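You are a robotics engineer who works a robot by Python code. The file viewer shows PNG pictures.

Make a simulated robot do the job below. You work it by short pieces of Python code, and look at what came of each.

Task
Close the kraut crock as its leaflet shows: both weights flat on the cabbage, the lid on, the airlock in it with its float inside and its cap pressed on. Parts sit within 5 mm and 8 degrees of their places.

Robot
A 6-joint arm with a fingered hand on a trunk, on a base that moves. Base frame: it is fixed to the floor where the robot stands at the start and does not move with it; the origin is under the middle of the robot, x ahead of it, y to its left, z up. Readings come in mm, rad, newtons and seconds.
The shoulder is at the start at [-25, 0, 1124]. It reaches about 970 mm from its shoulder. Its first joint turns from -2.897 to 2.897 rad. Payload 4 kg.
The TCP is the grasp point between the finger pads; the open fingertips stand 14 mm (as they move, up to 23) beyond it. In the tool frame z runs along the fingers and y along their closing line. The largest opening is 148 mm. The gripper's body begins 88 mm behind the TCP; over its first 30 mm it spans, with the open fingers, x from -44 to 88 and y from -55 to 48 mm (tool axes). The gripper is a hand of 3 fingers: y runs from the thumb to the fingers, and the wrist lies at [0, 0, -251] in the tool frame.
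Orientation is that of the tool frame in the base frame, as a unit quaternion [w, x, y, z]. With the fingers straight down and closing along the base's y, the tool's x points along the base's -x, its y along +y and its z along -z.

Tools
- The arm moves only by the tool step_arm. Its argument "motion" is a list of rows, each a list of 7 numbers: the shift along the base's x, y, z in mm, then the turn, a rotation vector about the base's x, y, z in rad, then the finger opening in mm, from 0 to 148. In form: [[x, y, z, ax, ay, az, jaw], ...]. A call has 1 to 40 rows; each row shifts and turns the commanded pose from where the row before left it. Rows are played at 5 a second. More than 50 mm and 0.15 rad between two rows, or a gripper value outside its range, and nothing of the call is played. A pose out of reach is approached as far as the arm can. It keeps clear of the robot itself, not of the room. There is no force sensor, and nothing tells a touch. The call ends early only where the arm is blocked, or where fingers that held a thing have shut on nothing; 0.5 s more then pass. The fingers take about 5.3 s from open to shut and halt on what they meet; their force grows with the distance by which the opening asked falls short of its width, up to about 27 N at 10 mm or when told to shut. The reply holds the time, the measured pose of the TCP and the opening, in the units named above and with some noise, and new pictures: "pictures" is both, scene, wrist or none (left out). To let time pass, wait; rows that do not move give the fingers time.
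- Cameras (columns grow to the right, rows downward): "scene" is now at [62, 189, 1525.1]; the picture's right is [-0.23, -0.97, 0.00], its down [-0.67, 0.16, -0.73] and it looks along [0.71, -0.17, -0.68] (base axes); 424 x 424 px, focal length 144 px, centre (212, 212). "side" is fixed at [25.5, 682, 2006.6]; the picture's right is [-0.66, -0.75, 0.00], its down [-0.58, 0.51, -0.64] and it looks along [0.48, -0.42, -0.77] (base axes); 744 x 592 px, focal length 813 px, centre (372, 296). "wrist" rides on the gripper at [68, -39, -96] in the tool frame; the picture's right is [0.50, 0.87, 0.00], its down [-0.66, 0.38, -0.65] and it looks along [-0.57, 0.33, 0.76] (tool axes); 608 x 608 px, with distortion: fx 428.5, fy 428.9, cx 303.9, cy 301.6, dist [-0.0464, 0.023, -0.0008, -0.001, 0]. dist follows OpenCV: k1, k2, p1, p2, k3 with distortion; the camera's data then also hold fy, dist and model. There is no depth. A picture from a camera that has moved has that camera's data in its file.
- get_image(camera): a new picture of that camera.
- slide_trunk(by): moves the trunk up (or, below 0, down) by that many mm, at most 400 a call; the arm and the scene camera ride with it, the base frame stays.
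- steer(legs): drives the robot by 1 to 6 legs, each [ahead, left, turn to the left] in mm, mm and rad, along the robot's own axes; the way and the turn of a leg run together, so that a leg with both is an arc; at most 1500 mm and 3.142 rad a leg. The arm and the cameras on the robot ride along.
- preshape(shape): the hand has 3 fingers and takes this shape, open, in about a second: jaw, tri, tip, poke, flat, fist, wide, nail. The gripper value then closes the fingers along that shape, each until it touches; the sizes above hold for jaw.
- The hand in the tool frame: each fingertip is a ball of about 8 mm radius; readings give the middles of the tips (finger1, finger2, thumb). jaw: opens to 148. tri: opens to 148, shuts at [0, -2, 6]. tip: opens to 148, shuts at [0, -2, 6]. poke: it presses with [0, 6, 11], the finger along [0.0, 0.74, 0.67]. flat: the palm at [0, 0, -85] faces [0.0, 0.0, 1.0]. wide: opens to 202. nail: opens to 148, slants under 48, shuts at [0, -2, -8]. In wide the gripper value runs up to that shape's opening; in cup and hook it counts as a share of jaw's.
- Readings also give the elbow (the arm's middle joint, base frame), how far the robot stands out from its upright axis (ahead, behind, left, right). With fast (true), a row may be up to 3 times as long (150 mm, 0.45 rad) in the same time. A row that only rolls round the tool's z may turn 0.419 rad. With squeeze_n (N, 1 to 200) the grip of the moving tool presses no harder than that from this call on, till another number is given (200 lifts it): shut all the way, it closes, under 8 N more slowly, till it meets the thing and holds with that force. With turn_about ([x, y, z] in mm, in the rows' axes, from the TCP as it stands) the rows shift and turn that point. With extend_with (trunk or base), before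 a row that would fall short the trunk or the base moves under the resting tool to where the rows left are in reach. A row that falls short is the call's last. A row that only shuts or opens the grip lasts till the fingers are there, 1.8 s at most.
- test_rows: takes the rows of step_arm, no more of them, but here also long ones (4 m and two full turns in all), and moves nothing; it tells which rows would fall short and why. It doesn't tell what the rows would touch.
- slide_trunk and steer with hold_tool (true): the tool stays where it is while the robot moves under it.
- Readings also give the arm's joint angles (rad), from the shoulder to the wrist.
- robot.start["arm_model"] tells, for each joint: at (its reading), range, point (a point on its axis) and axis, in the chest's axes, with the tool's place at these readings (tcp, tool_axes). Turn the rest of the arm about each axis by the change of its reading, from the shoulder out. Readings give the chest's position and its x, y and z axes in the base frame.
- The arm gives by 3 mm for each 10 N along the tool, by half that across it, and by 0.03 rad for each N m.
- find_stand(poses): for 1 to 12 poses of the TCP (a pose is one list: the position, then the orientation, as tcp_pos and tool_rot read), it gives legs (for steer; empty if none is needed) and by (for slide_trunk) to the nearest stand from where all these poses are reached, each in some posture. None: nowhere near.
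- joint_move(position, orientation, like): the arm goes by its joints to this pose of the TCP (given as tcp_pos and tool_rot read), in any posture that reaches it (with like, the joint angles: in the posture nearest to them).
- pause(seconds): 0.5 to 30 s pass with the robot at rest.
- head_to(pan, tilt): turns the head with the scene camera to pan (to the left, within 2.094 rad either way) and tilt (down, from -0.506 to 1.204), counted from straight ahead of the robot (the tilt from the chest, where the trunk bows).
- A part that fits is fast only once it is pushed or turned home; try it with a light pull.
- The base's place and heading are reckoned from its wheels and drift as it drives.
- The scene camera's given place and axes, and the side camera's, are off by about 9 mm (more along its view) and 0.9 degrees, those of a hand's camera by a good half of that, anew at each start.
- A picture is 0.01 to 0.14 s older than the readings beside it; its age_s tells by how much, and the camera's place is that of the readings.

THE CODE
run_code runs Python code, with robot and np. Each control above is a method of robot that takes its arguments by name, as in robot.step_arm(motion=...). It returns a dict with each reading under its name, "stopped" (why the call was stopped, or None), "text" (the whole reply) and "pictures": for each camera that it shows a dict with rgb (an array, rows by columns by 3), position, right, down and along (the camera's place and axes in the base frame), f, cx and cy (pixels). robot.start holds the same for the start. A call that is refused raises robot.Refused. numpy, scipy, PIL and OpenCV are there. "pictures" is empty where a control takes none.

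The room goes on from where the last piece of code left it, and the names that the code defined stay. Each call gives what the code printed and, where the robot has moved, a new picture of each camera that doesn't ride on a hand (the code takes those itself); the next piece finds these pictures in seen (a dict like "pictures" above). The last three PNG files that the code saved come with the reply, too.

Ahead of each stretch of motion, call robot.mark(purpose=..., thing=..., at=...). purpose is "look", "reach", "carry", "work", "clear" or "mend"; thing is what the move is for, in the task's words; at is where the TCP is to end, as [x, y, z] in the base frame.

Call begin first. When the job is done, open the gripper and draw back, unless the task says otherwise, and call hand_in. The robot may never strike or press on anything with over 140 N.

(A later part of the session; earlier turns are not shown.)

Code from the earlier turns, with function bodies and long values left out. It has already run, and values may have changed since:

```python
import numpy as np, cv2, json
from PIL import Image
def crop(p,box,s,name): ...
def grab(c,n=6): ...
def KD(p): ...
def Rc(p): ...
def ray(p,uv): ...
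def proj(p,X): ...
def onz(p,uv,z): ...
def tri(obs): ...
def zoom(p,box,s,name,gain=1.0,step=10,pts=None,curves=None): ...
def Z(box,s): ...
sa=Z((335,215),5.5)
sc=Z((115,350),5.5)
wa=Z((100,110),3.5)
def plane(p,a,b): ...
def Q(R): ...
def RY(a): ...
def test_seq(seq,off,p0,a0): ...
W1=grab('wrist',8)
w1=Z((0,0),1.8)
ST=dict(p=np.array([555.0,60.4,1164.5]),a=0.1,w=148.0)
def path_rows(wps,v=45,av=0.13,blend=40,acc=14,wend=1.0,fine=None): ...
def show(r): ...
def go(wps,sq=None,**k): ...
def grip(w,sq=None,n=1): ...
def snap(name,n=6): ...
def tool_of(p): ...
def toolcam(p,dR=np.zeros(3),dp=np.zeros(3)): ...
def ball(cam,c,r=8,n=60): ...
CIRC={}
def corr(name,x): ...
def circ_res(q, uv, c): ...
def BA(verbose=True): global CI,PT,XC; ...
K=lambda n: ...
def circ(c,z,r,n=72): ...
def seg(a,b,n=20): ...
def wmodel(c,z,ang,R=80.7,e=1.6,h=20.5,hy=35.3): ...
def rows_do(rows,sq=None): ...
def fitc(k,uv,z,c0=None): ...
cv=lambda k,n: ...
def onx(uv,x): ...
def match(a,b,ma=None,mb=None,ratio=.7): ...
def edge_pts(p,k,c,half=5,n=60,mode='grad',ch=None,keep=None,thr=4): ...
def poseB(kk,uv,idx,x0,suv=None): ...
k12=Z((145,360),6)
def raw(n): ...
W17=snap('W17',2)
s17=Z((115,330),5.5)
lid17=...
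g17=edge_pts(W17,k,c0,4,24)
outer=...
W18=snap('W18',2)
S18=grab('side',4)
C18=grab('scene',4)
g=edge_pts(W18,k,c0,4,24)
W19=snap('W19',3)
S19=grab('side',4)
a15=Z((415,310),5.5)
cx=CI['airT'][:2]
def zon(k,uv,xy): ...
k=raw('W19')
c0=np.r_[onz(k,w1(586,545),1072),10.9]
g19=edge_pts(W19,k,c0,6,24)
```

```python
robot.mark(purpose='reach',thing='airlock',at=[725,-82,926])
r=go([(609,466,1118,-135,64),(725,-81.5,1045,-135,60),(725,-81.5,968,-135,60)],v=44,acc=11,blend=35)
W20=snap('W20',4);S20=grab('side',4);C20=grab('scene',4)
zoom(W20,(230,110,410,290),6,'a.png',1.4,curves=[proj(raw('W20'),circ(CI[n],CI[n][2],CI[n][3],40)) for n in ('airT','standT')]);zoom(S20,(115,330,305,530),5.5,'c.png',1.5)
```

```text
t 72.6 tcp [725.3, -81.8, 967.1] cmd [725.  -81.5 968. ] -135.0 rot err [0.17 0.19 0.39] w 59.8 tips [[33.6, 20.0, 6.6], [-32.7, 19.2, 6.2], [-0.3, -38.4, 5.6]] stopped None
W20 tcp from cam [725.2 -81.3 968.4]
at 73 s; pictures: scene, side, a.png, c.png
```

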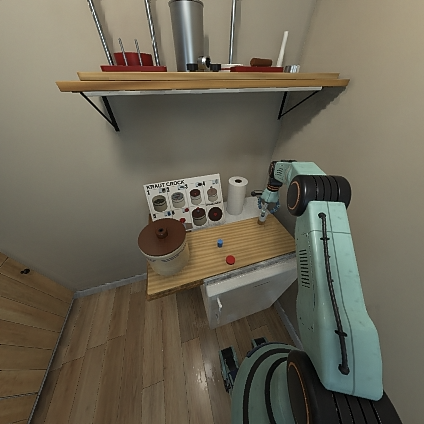

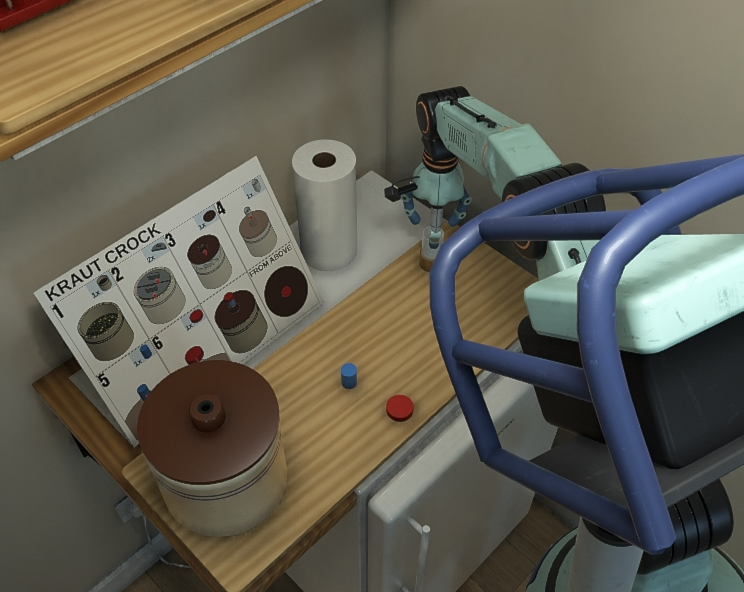

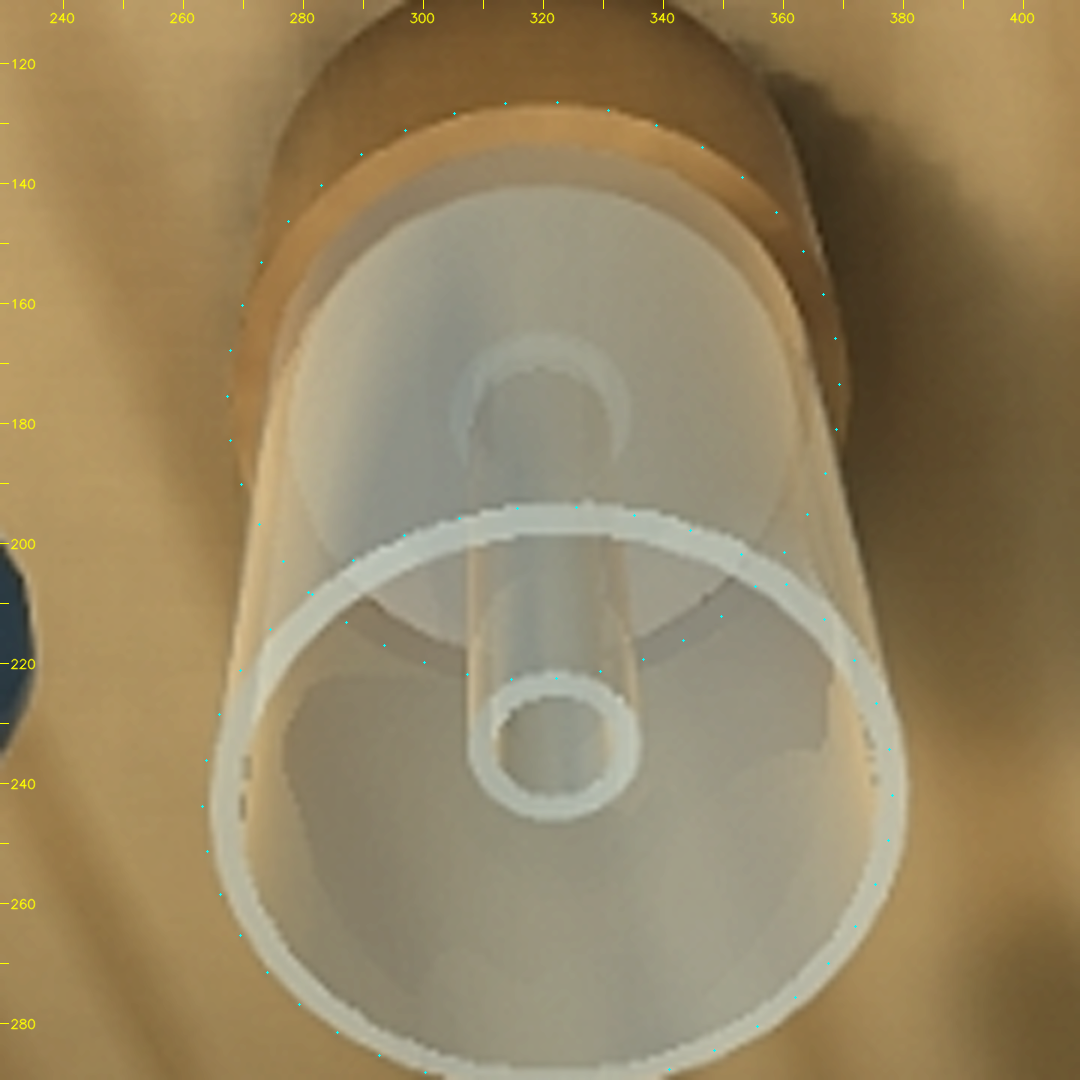

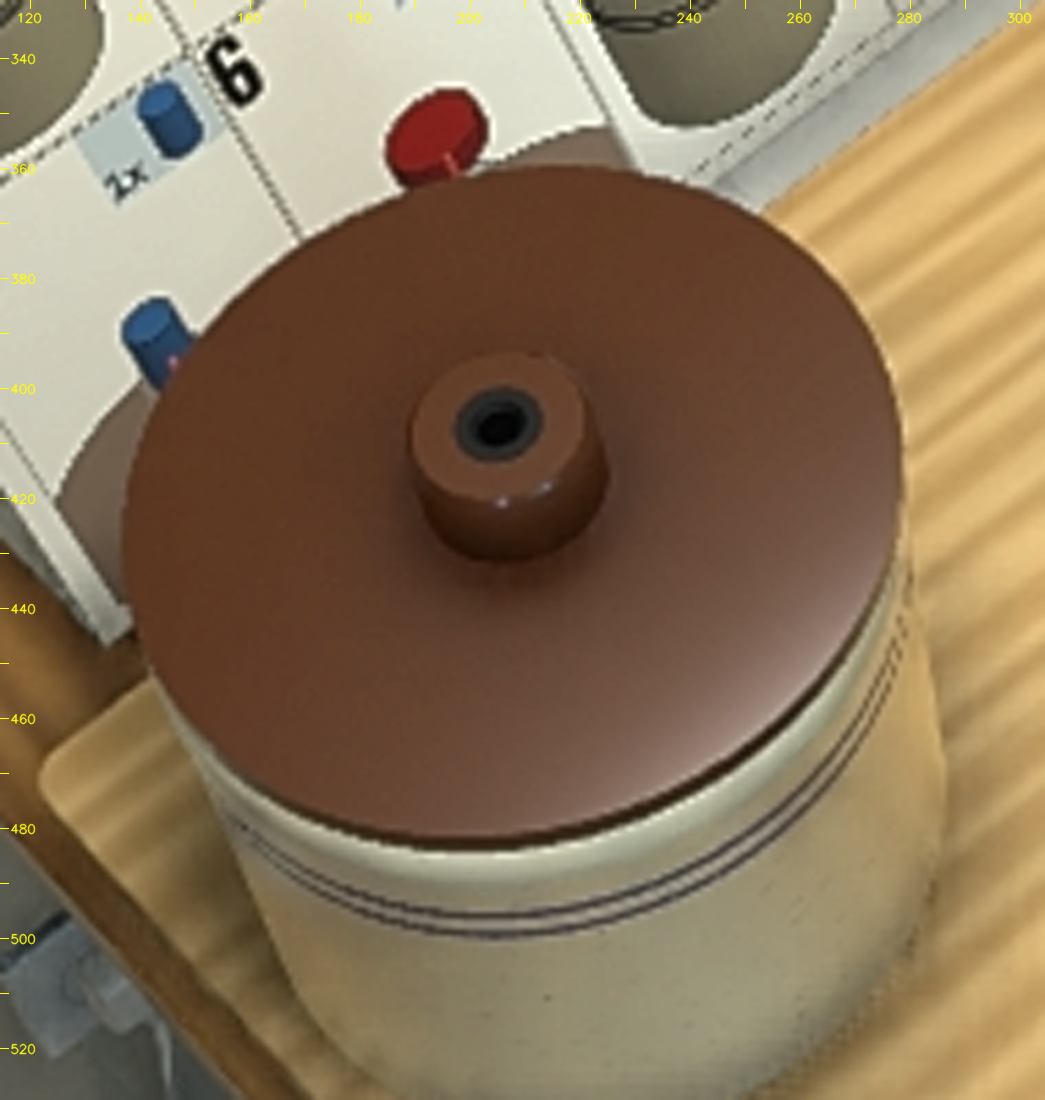

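```python
a20=Z((230,110),6);k=raw('W20')
top20=[a20(*q) for q in [(210,800),(240,675),(320,578),(430,520),(560,502),(690,520),(800,580),(880,675),(909,790),(880,915),(790,1020),(670,1078),(440,1078),(320,1020),(238,920)]]
c,_=fitc(k,top20,947.2);print('top',c,_)
tube20=[a20(*q) for q in [(467,745),(495,692),(555,670),(615,692),(642,745),(615,800),(555,822),(495,800)]]
fl20=[a20(*q) for q in [(287,420),(310,325),(380,240),(460,197),(545,184),(630,197),(710,240),(780,325),(802,420),(790,495),(300,505),(420,630),(680,618)]]
bt20=[a20(*q) for q in [(330,265),(390,198),(465,157),(545,145),(625,157),(700,198)]]
for z in (938,939,940): print('tube',z,fitc(k,tube20,z))
for z in (897,898,899): print('floor',z,fitc(k,fl20,z))
for z in (895,896): print('bot',z,fitc(k,bt20,z))
robot.mark(purpose='reach',thing='airlock',at=[725.3,-82,927])
r=go([(725.3,-82.0,927,-135,60)],v=16,acc=7)
r=grip(0,sq=18)
W21=snap('W21',3)
zoom(W21,(200,130,450,400),4,'a.png',1.4,curves=[proj(raw('W21'),circ(CI[n],CI[n][2],CI[n][3],40)) for n in ('airT','standT')])
```

```text
top [725.29 -82.17  19.64] 0.12
tube 938 (array([725.14, -82.93,   5.15]), 0.05)
tube 939 (array([725.26, -82.32,   5.11]), 0.05)
tube 940 (array([725.38, -81.71,   5.07]), 0.05)
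floor 897 (array([725.35, -82.65,  18.14]), 0.17)
floor 898 (array([725.44, -82.19,  18.04]), 0.17)
floor 899 (array([725.53, -81.73,  17.93]), 0.17)
bot 895 (array([725.89, -79.98,  17.22]), 0.02)
bot 896 (array([725.97, -79.54,  17.12]), 0.02)
t 73.9 tcp [724.0, -80.5, 927.1] cmd [725.3 -82.  927. ] -135.0 rot err [0.17 0.19 0.39] w 59.8 tips [[33.6, 20.0, 6.6], [-32.7, 19.2, 6.2], [-0.3, -38.4, 5.6]] stopped None
t 75.6 tcp [724.1, -80.5, 927.2] cmd [725.3 -82.  927. ] -135.0 rot err [0.17 0.19 0.39] w 34.4 tips [[20.0, 12.1, 5.7], [-20.6, 11.6, 5.1], [-0.4, -24.4, 4.9]] stopped None
W21 tcp from cam [725.5 -81.4 927.2]
at 76 s; pictures: scene, side, a.png
```

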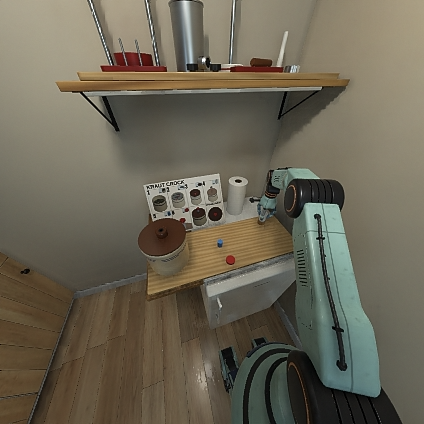

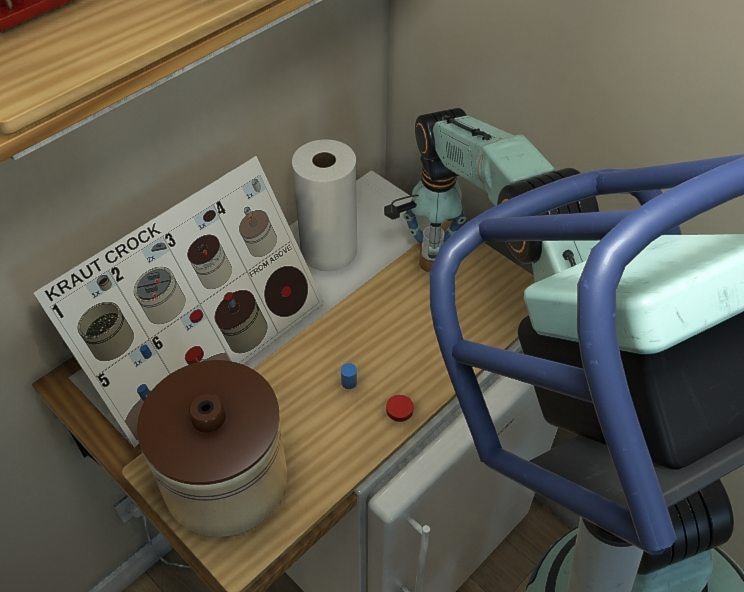

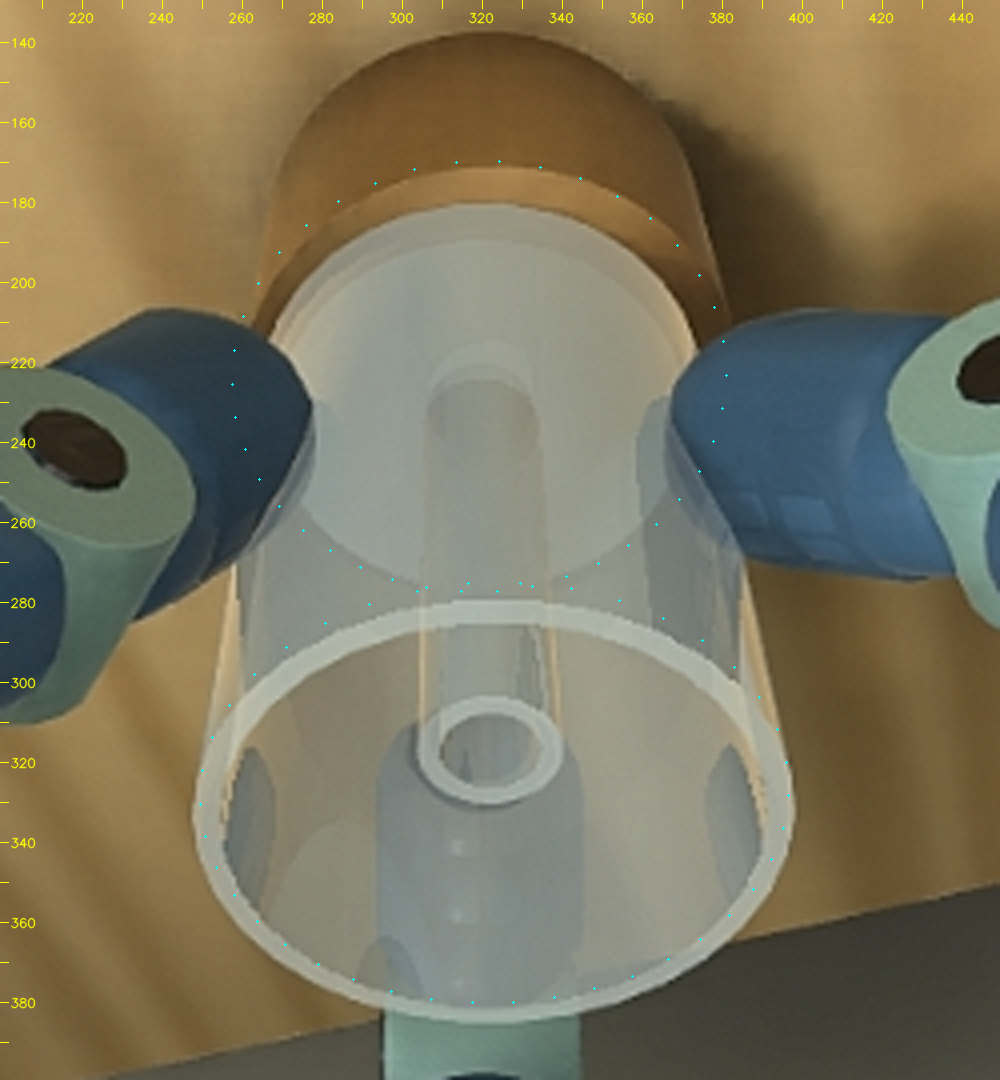

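```python
robot.mark(purpose='carry',thing='airlock',at=[609.5,467,1103])
r=go([(725.3,-82.0,975,-135,0)],v=12,acc=4)
W22=snap('W22',3);S22=grab('side',6);C22=grab('scene',6)
zoom(W22,(200,80,450,400),3.4,'a.png',1.4);zoom(S22,(400,190,470,280),12,'b.png',1.4,step=5);zoom(C22,(245,190,290,230),20,'c.png',1.4,step=5)
```

```text
t 78.4 tcp [723.6, -82.9, 974.3] cmd [725.3 -82.  975. ] -135.0 rot err [0.17 0.19 0.39] w 34.4 tips [[21.5, 12.5, 5.2], [-19.7, 11.9, 5.0], [-0.4, -24.4, 4.9]] stopped None
W22 tcp from cam [722.9 -82.  972.1]
at 78 s; pictures: scene, side, a.png, b.png, c.png
```

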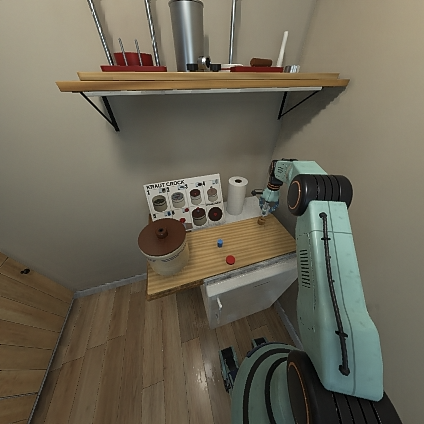

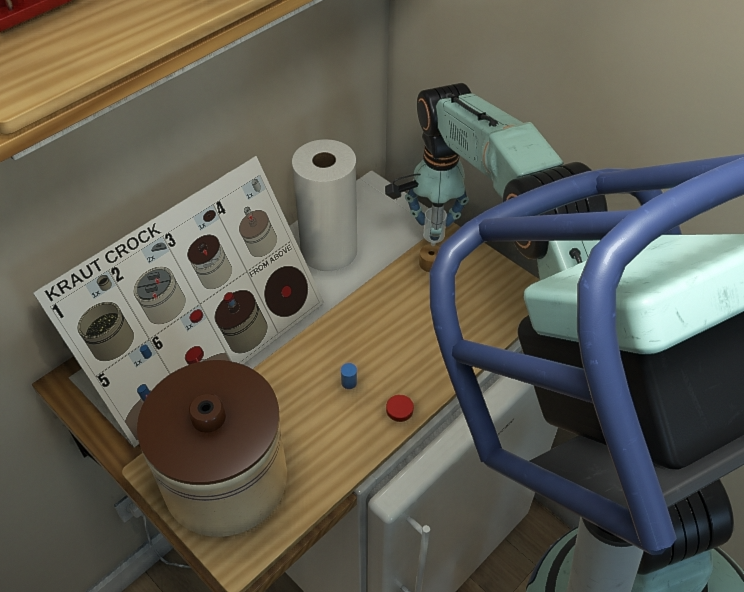

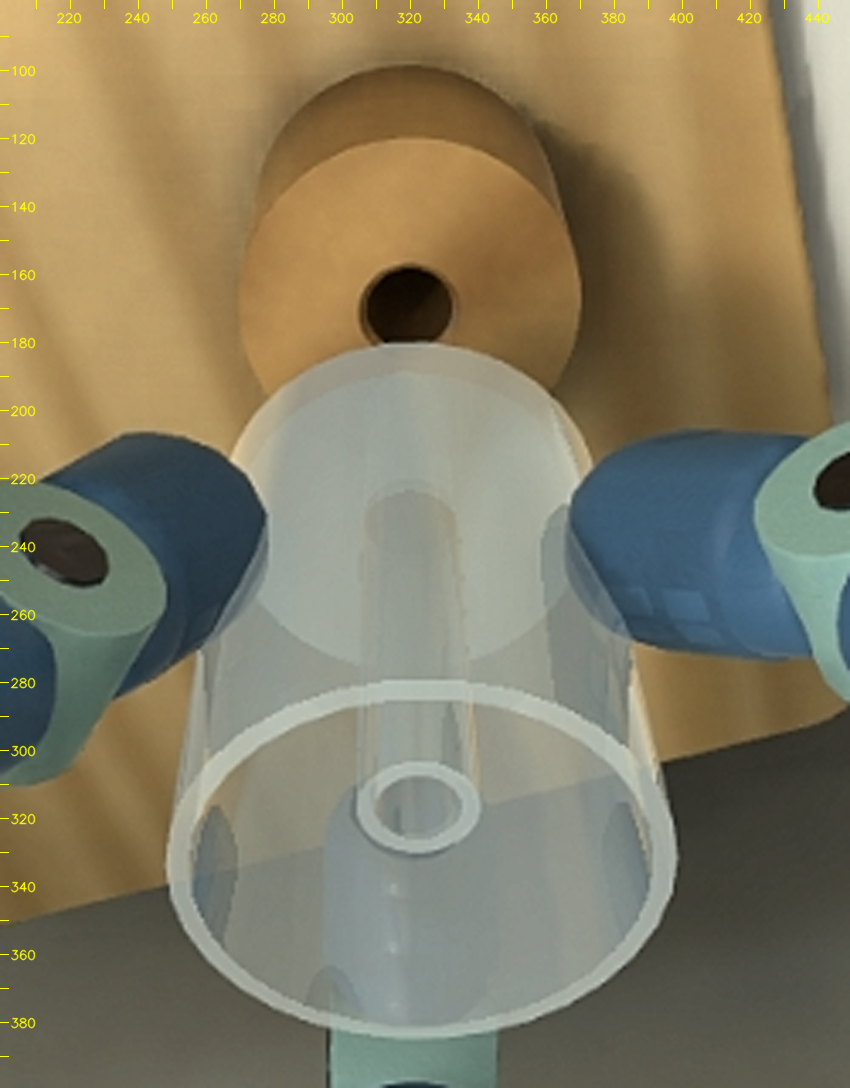

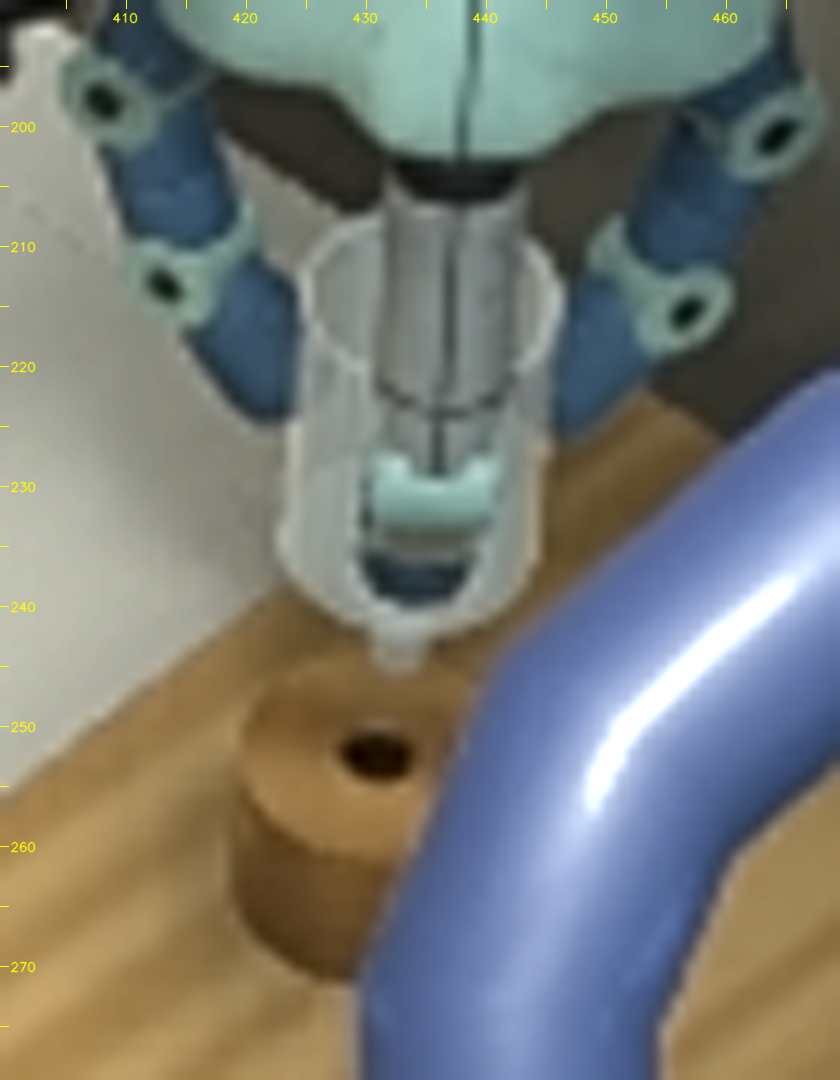

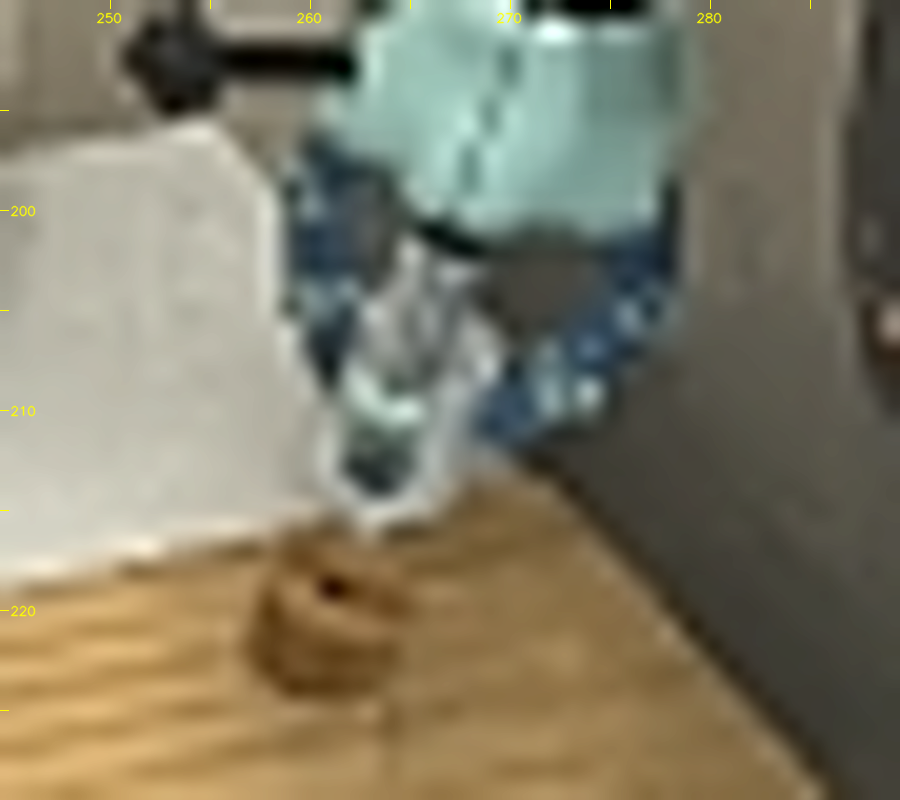

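```python
r=go([(722,-68,1060,-135,0),(650,260,1168,-135,0),(608.6,466.6,1172,-135,0),(608.6,466.6,1146,-135,0)],v=38,acc=7,blend=70)
W23=snap('W23',4);S23=grab('side',6)
zoom(W23,(230,110,420,400),3.8,'a.png',1.4);zoom(S23,(165,355,240,440),12,'b.png',1.6,step=5)
```

```text
t 83.3 tcp [609.5, 467.3, 1145.9] cmd [ 608.6  466.6 1146. ] -135.0 rot err [0.21 0.09 0.18] w 34.4 tips [[20.2, 11.8, 5.2], [-21.5, 10.8, 5.0], [-0.4, -24.4, 4.9]] stopped None
W23 tcp from cam [ 609.7  465.6 1145.8]
at 83 s; pictures: scene, side, a.png, b.png
```

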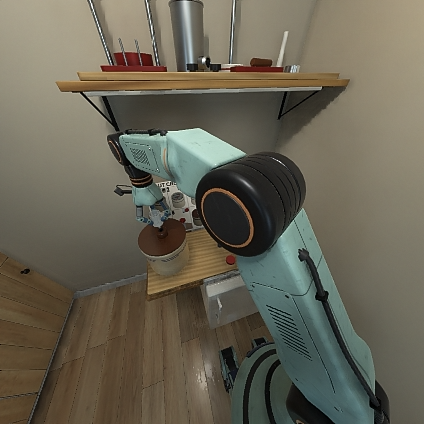

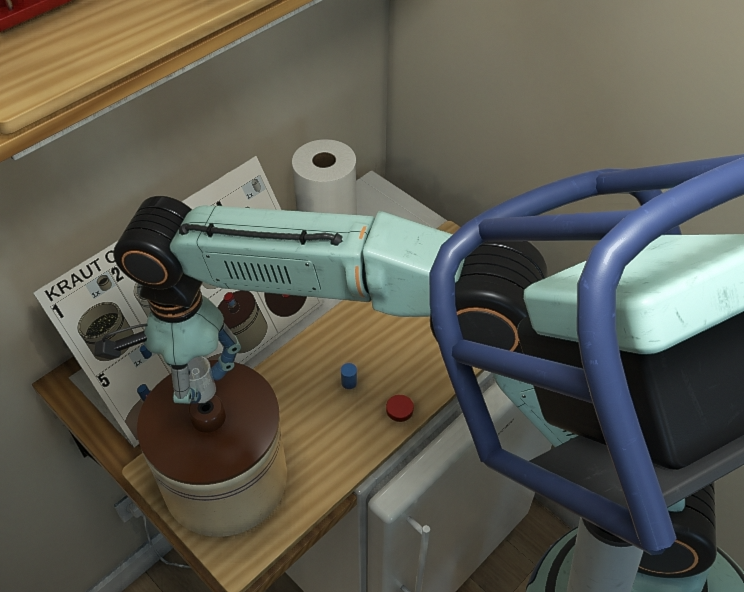

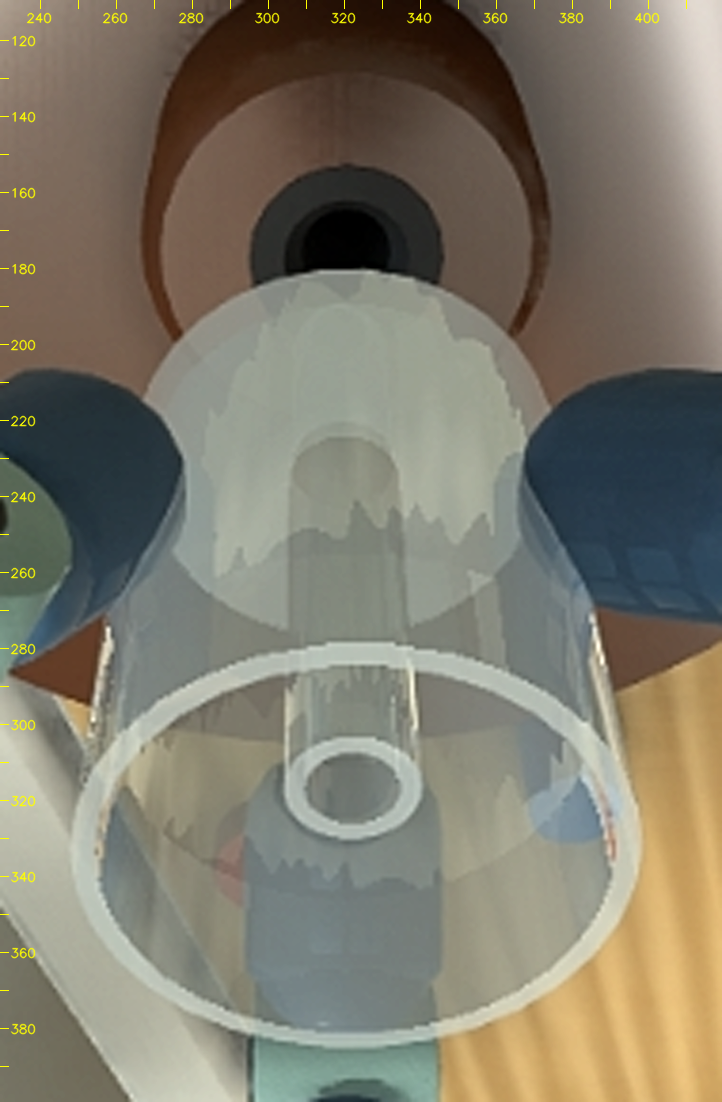

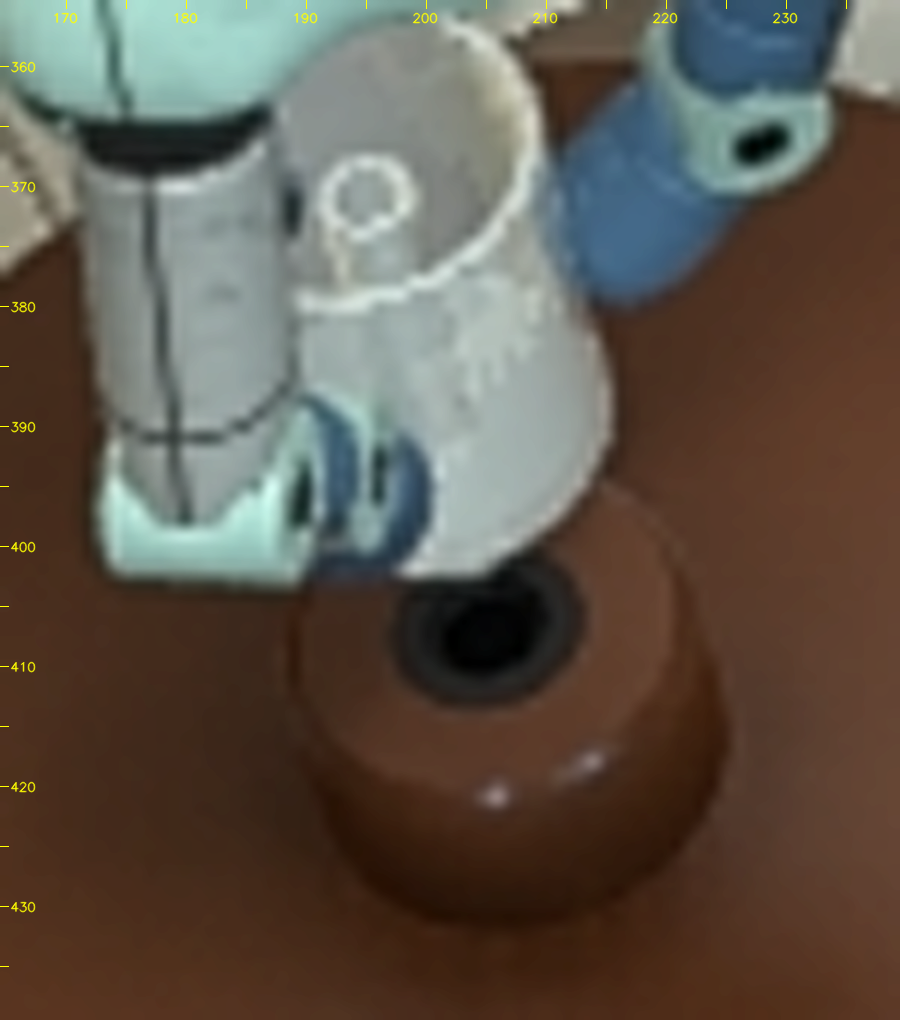

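```python
a23=Z((230,110),3.8);s23=Z((165,355),12);k=raw('W23');t,Rt=k['tool']
c0=np.r_[onz(k,a23(347,256),1071.3),10.95];g=edge_pts(W23,k,c0,3,48,keep=lambda u:u[1]<183)
for z in (1070.3,1071.3,1072.3): print('hole',z,fitc(k,g,z))
zt=t[2]+20.3
c0=np.r_[onz(k,a23(356,852),zt),19.6];top=edge_pts(W23,k,c0,2.5,48)
for z in (zt-1,zt,zt+1): print('top',z,fitc(k,top,z))
c0=np.r_[onz(k,a23(352,788),zt-8),5.1];tb=edge_pts(W23,k,c0,2,24);print('tube',fitc(k,tb,zt-8))
bt=[a23(*q) for q in [(152,392),(190,335),(260,286),(347,269),(435,286),(505,335),(543,392)]]
for z in (zt-52,zt-51): print('bot',z,fitc(k,bt,z))
print('stem tip',onz(k,a23(346,343),zt-51.6-23.5))
print('side',onz(K('S'),s23(366,197),zt-8),onz(K('S'),s23(487,626),1071.3))
k=raw('W22');a22=Z((200,80),3.4);print('W22 stand hole',(onz(k,a22(409,310),k['tool'][0][2]-78.7)-k['tool'][0]), 'W23', onz(raw('W23'),a23(347,256),1071.3)-t)
zoom(W23,(280,150,360,260),9,'a.png',1.7,step=5)
```

```text
hole 1070.3 (array([610.4 , 464.2 ,  11.09]), 0.08)
hole 1071.3 (array([610.49, 464.65,  11.03]), 0.08)
hole 1072.3 (array([610.57, 465.1 ,  10.97]), 0.08)
top 1165.089228572133 (array([608.85, 464.35,  19.78]), 0.32)
top 1166.089228572133 (array([609.06, 465.33,  19.54]), 0.32)
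top 1167.089228572133 (array([609.26, 466.31,  19.29]), 0.32)
tube (array([608.69, 463.8 ,   5.08]), 0.06)
bot 1114.089228572133 (array([609.31, 464.55,  19.13]), 0.08)
bot 1115.089228572133 (array([609.43, 465.15,  18.99]), 0.08)
stem tip [ 609.93691432  464.5851798  1090.98922857]
side [ 607.98537657  466.75560968 1158.08922857] [ 609.30711776  466.17089518 1071.3       ]
W22 stand hole [  0.87839326   0.50952414 -78.7       ] W23 [  0.96335026  -0.54035606 -74.48922857]
at 83 s; pictures: a.png
```

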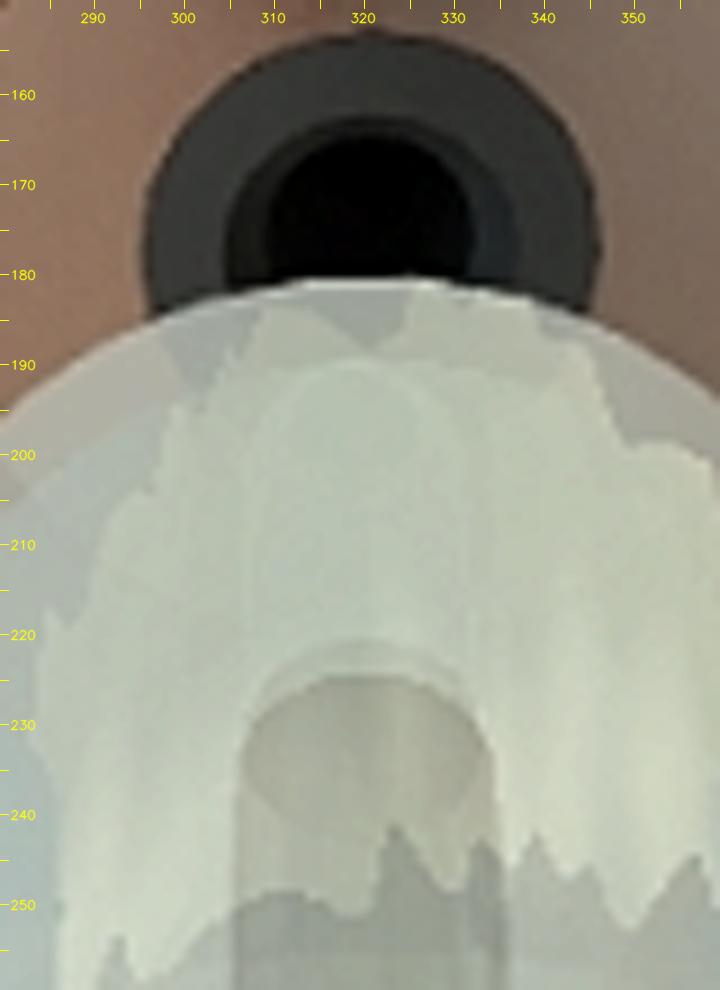

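```python
r=rows_do([[.6,-.2,-5,0,0,0,0],[.3,0,-7,0,0,0,0],[0,0,-6,0,0,0,0],[0,0,-4,0,0,0,0],[0,0,-4,0,0,0,0],[0,0,-3,0,0,0,0]])
W24=snap('W24',1)
dz=(r['tcp_pos'][2]+tool_of(W24)[0][2])/2-ST['p'][2];print(dz)
if dz<1.8:
    robot.mark(purpose='work',thing='airlock',at=[609.5,466.5,1103])
    r=rows_do([[0,0,-4,0,0,0,0]]*4+[[0,0,-2,0,0,0,0]])
W25=snap('W25',3);S25=grab('side',4)
zoom(W25,(230,110,420,400),3.8,'a.png',1.4);zoom(S25,(165,355,240,440),12,'b.png',1.6,step=5)
```

```text
t 84.8 tcp [608.5, 467.1, 1116.7] cmd [ 609.5  466.4 1117. ] -135.0 rot err [ 0.26 -0.02  0.43] w 34.6 tips [[21.2, 13.1, 4.9], [-20.7, 11.9, 5.0], [-0.4, -24.4, 4.9]] stopped None
W24 tcp from cam [ 608.3  466.9 1116.2]
-0.5270593759628355
t 86.2 tcp [609.4, 467.9, 1101.1] cmd [ 609.5  466.4 1099. ] -135.0 rot err [ 0.3  -0.12  0.18] w 34.7 tips [[21.2, 13.1, 4.9], [-20.7, 11.9, 5.0], [-0.4, -24.4, 4.9]] stopped None
W25 tcp from cam [ 610.8  467.7 1102.3]
at 86 s; pictures: scene, side, a.png, b.png
```

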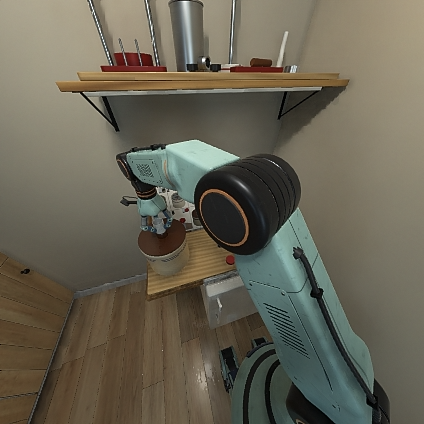

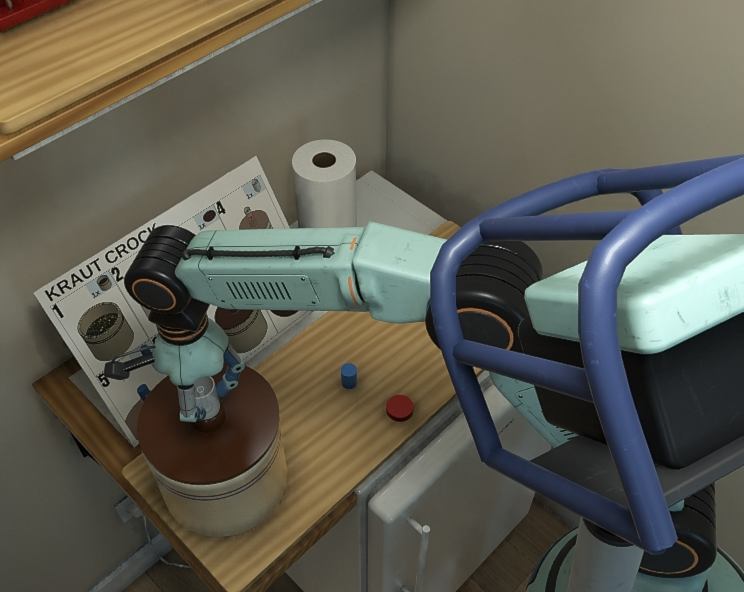

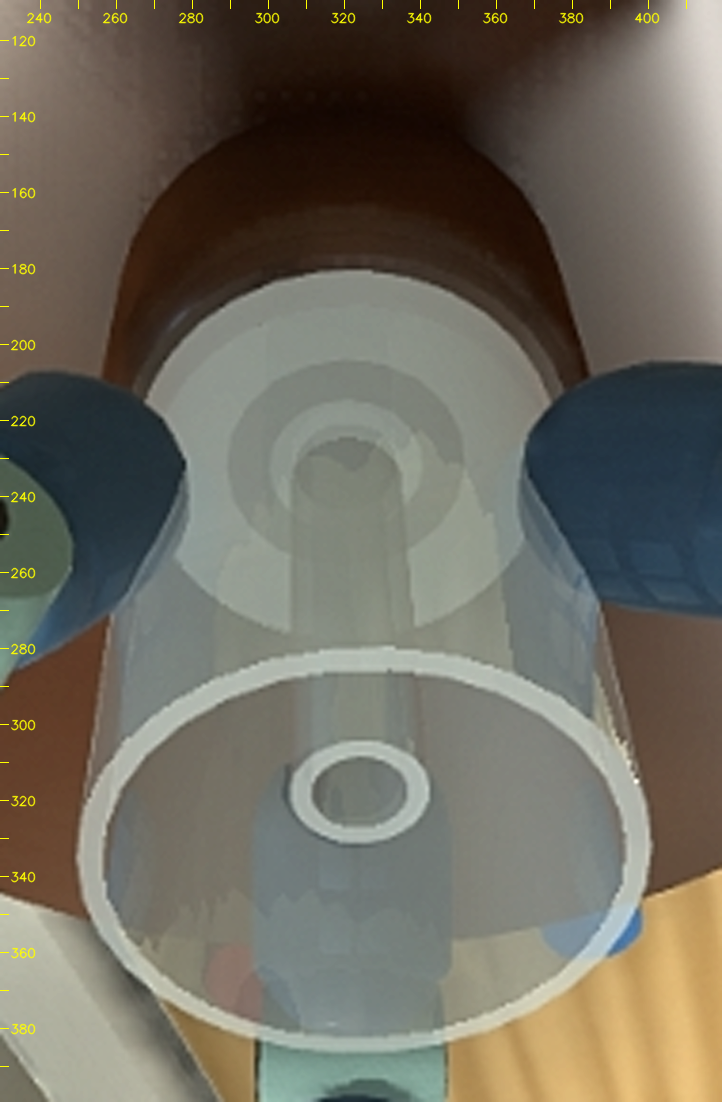

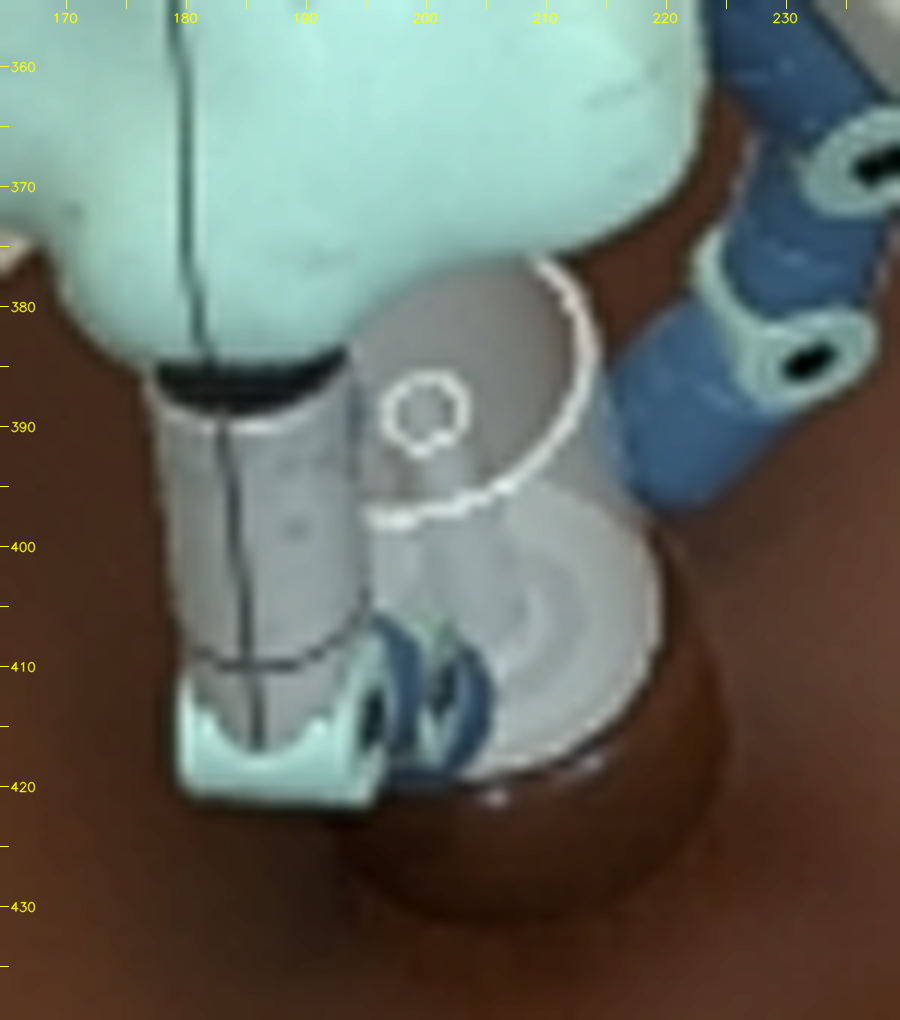

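```python
robot.mark(purpose='work',thing='airlock',at=[609.5,466.5,1102])
r=rows_do([[.3,0,-2,0,0,0,0],[0,0,-2,0,0,0,0]])
W26=snap('W26',3)
r=rows_do([[0,0,4,0,0,0,0],[0,0,3.5,0,0,0,0],[0,0,2.5,0,0,0,0]])
W27=snap('W27',3);S27=grab('side',4)
def tile(ps,box,s,name,gain=1.5):
    x0,y0,x1,y1=box
    ims=[cv2.resize(p['rgb'][y0:y1,x0:x1],None,fx=s,fy=s,interpolation=cv2.INTER_CUBIC) for p in ps]
    Image.fromarray(np.clip(np.hstack(ims)*gain,0,255).astype(np.uint8)).save(name)
tile([W25,W26,W27],(240,120,410,400),2.6,'a.png',1.7);tile([S25,S27],(130,350,290,500),4,'b.png')
```

```text
t 86.9 tcp [609.4, 467.9, 1100.6] cmd [ 609.8  466.4 1095. ] -135.0 rot err [ 0.3  -0.12  0.18] w 35.1 tips [[21.2, 13.1, 4.9], [-20.7, 11.9, 5.0], [-0.4, -24.4, 4.9]] stopped None
W26 tcp from cam [ 609.5  465.8 1101. ]
t 87.7 tcp [609.5, 466.6, 1101.1] cmd [ 609.8  466.4 1105. ] -135.0 rot err [0.11 0.04 0.28] w 34.9 tips [[21.2, 13.1, 4.9], [-20.7, 11.9, 5.0], [-0.4, -24.4, 4.9]] stopped None
W27 tcp from cam [ 610.7  466.9 1102.5]
at 88 s; pictures: scene, side, a.png, b.png
```

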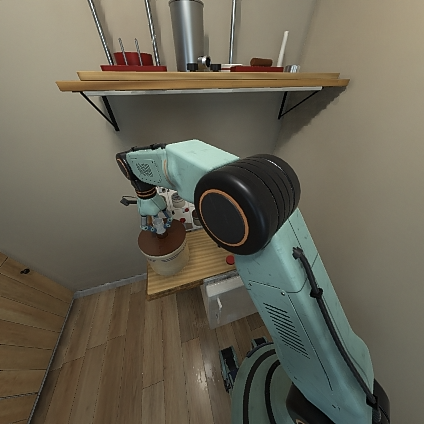

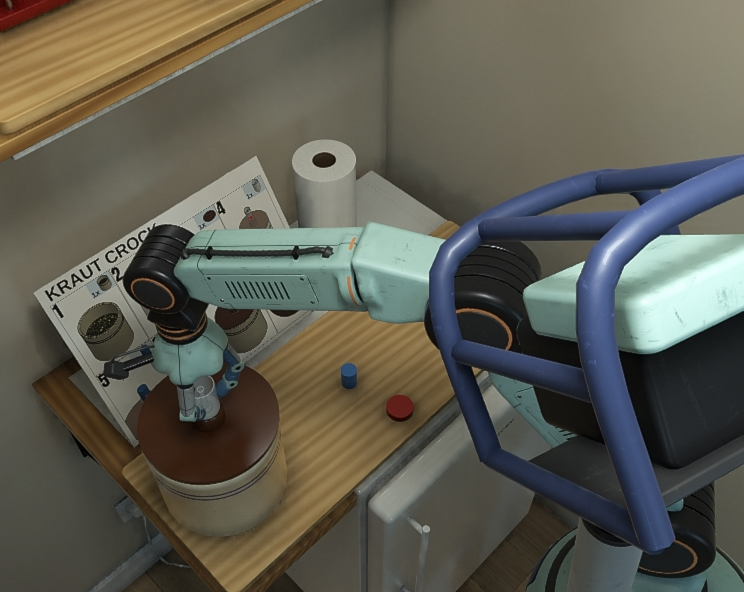

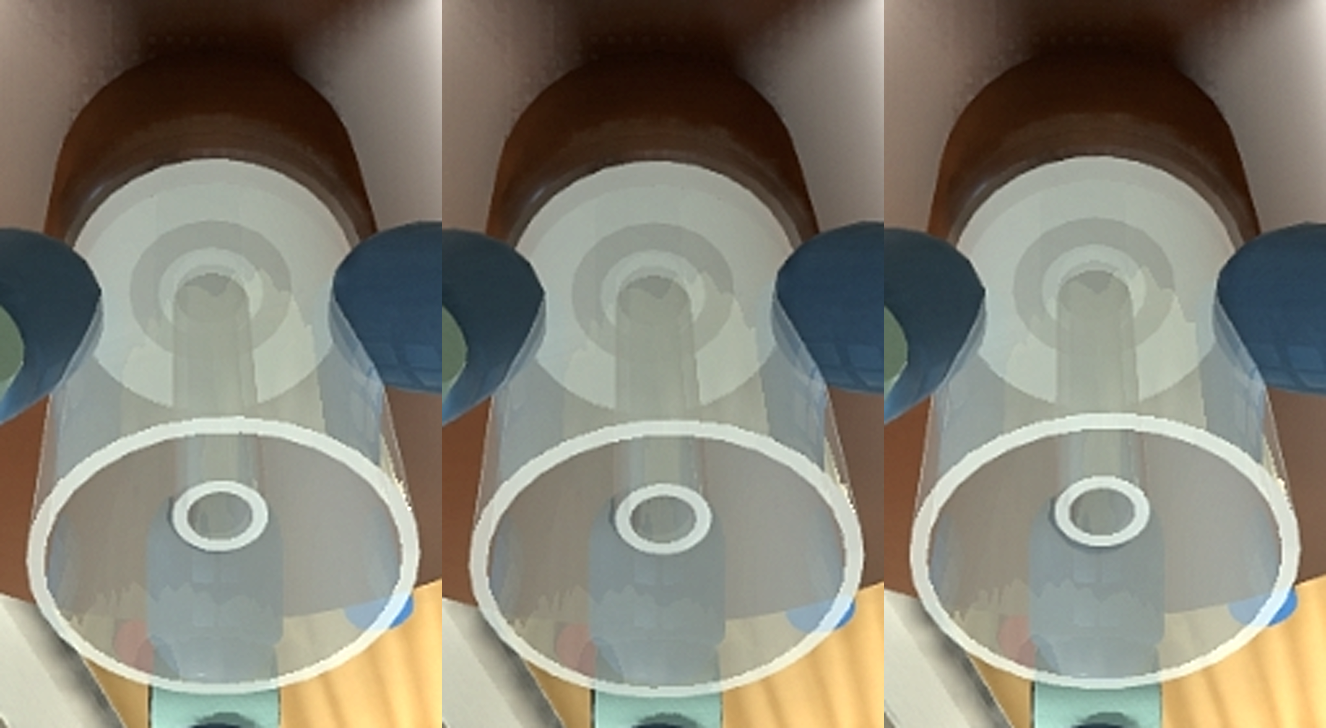

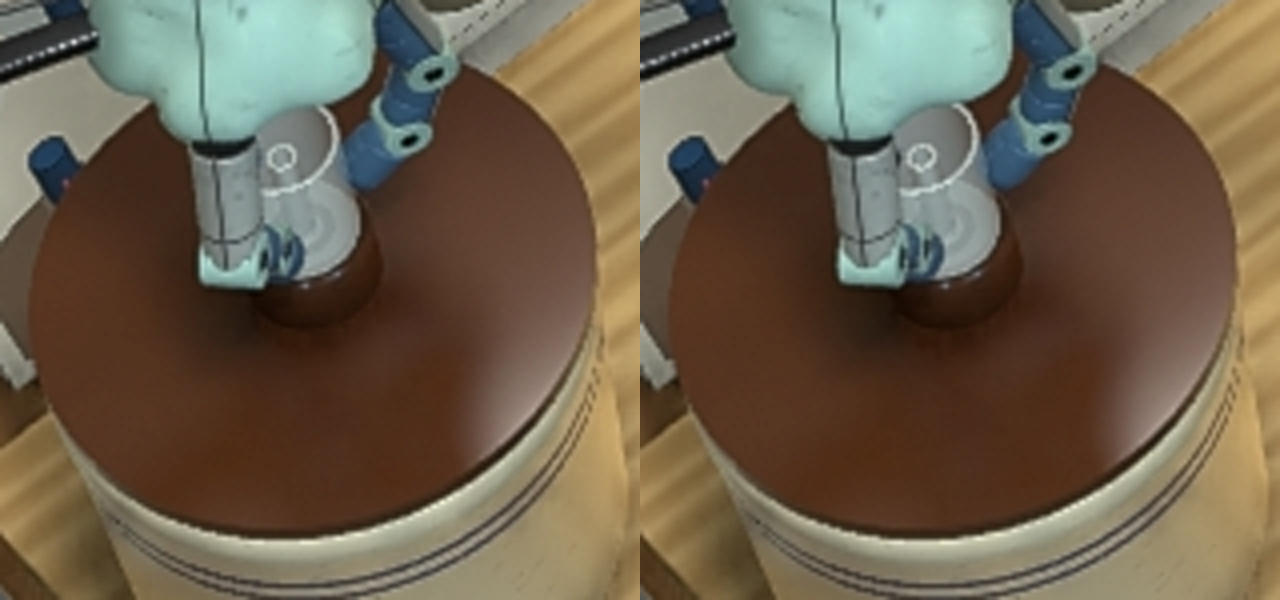

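```python
robot.mark(purpose='clear',thing='airlock',at=[610,466,1155])
r=rows_do([[0,0,-3.5,0,0,0,0],[0,0,0,0,0,0,56]])
W28=snap('W28',3);S28=grab('side',4)
assert r['width']>48
robot.mark(purpose='reach',thing='float',at=[620.5,209,902.5])
r=go([(609.8,466.4,1165,-135,56),(620.4,208.8,1150,-135,48),(620.4,208.8,928,-135,48)],v=42,acc=11,blend=32)
W29=snap('W29',3);S29=grab('side',4)
k=raw('W29');c=CI['floatT'];g=edge_pts(W29,k,c,7,32)
for z in (902,903,904): print(z,fitc(k,g,z))
print(k['tool'][0])
zoom(W29,(0,0,608,608),1.8,'a.png',1.4,step=20,pts=g);zoom(S29,(165,355,240,440),12,'b.png',1.6,step=5);zoom(W28,(230,110,420,400),3.8,'c.png',1.4)
```

```text
t 89.0 tcp [609.0, 466.8, 1099.3] cmd [ 609.8  466.4 1101.5] -135.0 rot err [ 0.26 -0.02  0.28] w 56.2 tips [[32.2, 17.9, 5.9], [-30.4, 18.5, 5.9], [0.5, -35.6, 5.2]] stopped None
W28 tcp from cam [ 609.2  467.5 1100.6]
t 92.9 tcp [618.9, 209.4, 926.7] cmd [620.4 208.8 928. ] -135.0 rot err [ 0.26 -0.02  0.28] w 47.7 tips [[27.5, 16.0, 6.2], [-26.7, 16.3, 6.5], [0.2, -32.3, 6.3]] stopped None
W29 tcp from cam [618.5 208.7 927.3]
902 (array([618.73, 208.04,  13.63]), 0.49)
903 (array([618.85, 208.67,  13.52]), 0.49)
904 (array([618.97, 209.3 ,  13.41]), 0.48)
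[618.45286278 208.71304498 927.26479699]
at 93 s; pictures: scene, side, a.png, b.png, c.png
```

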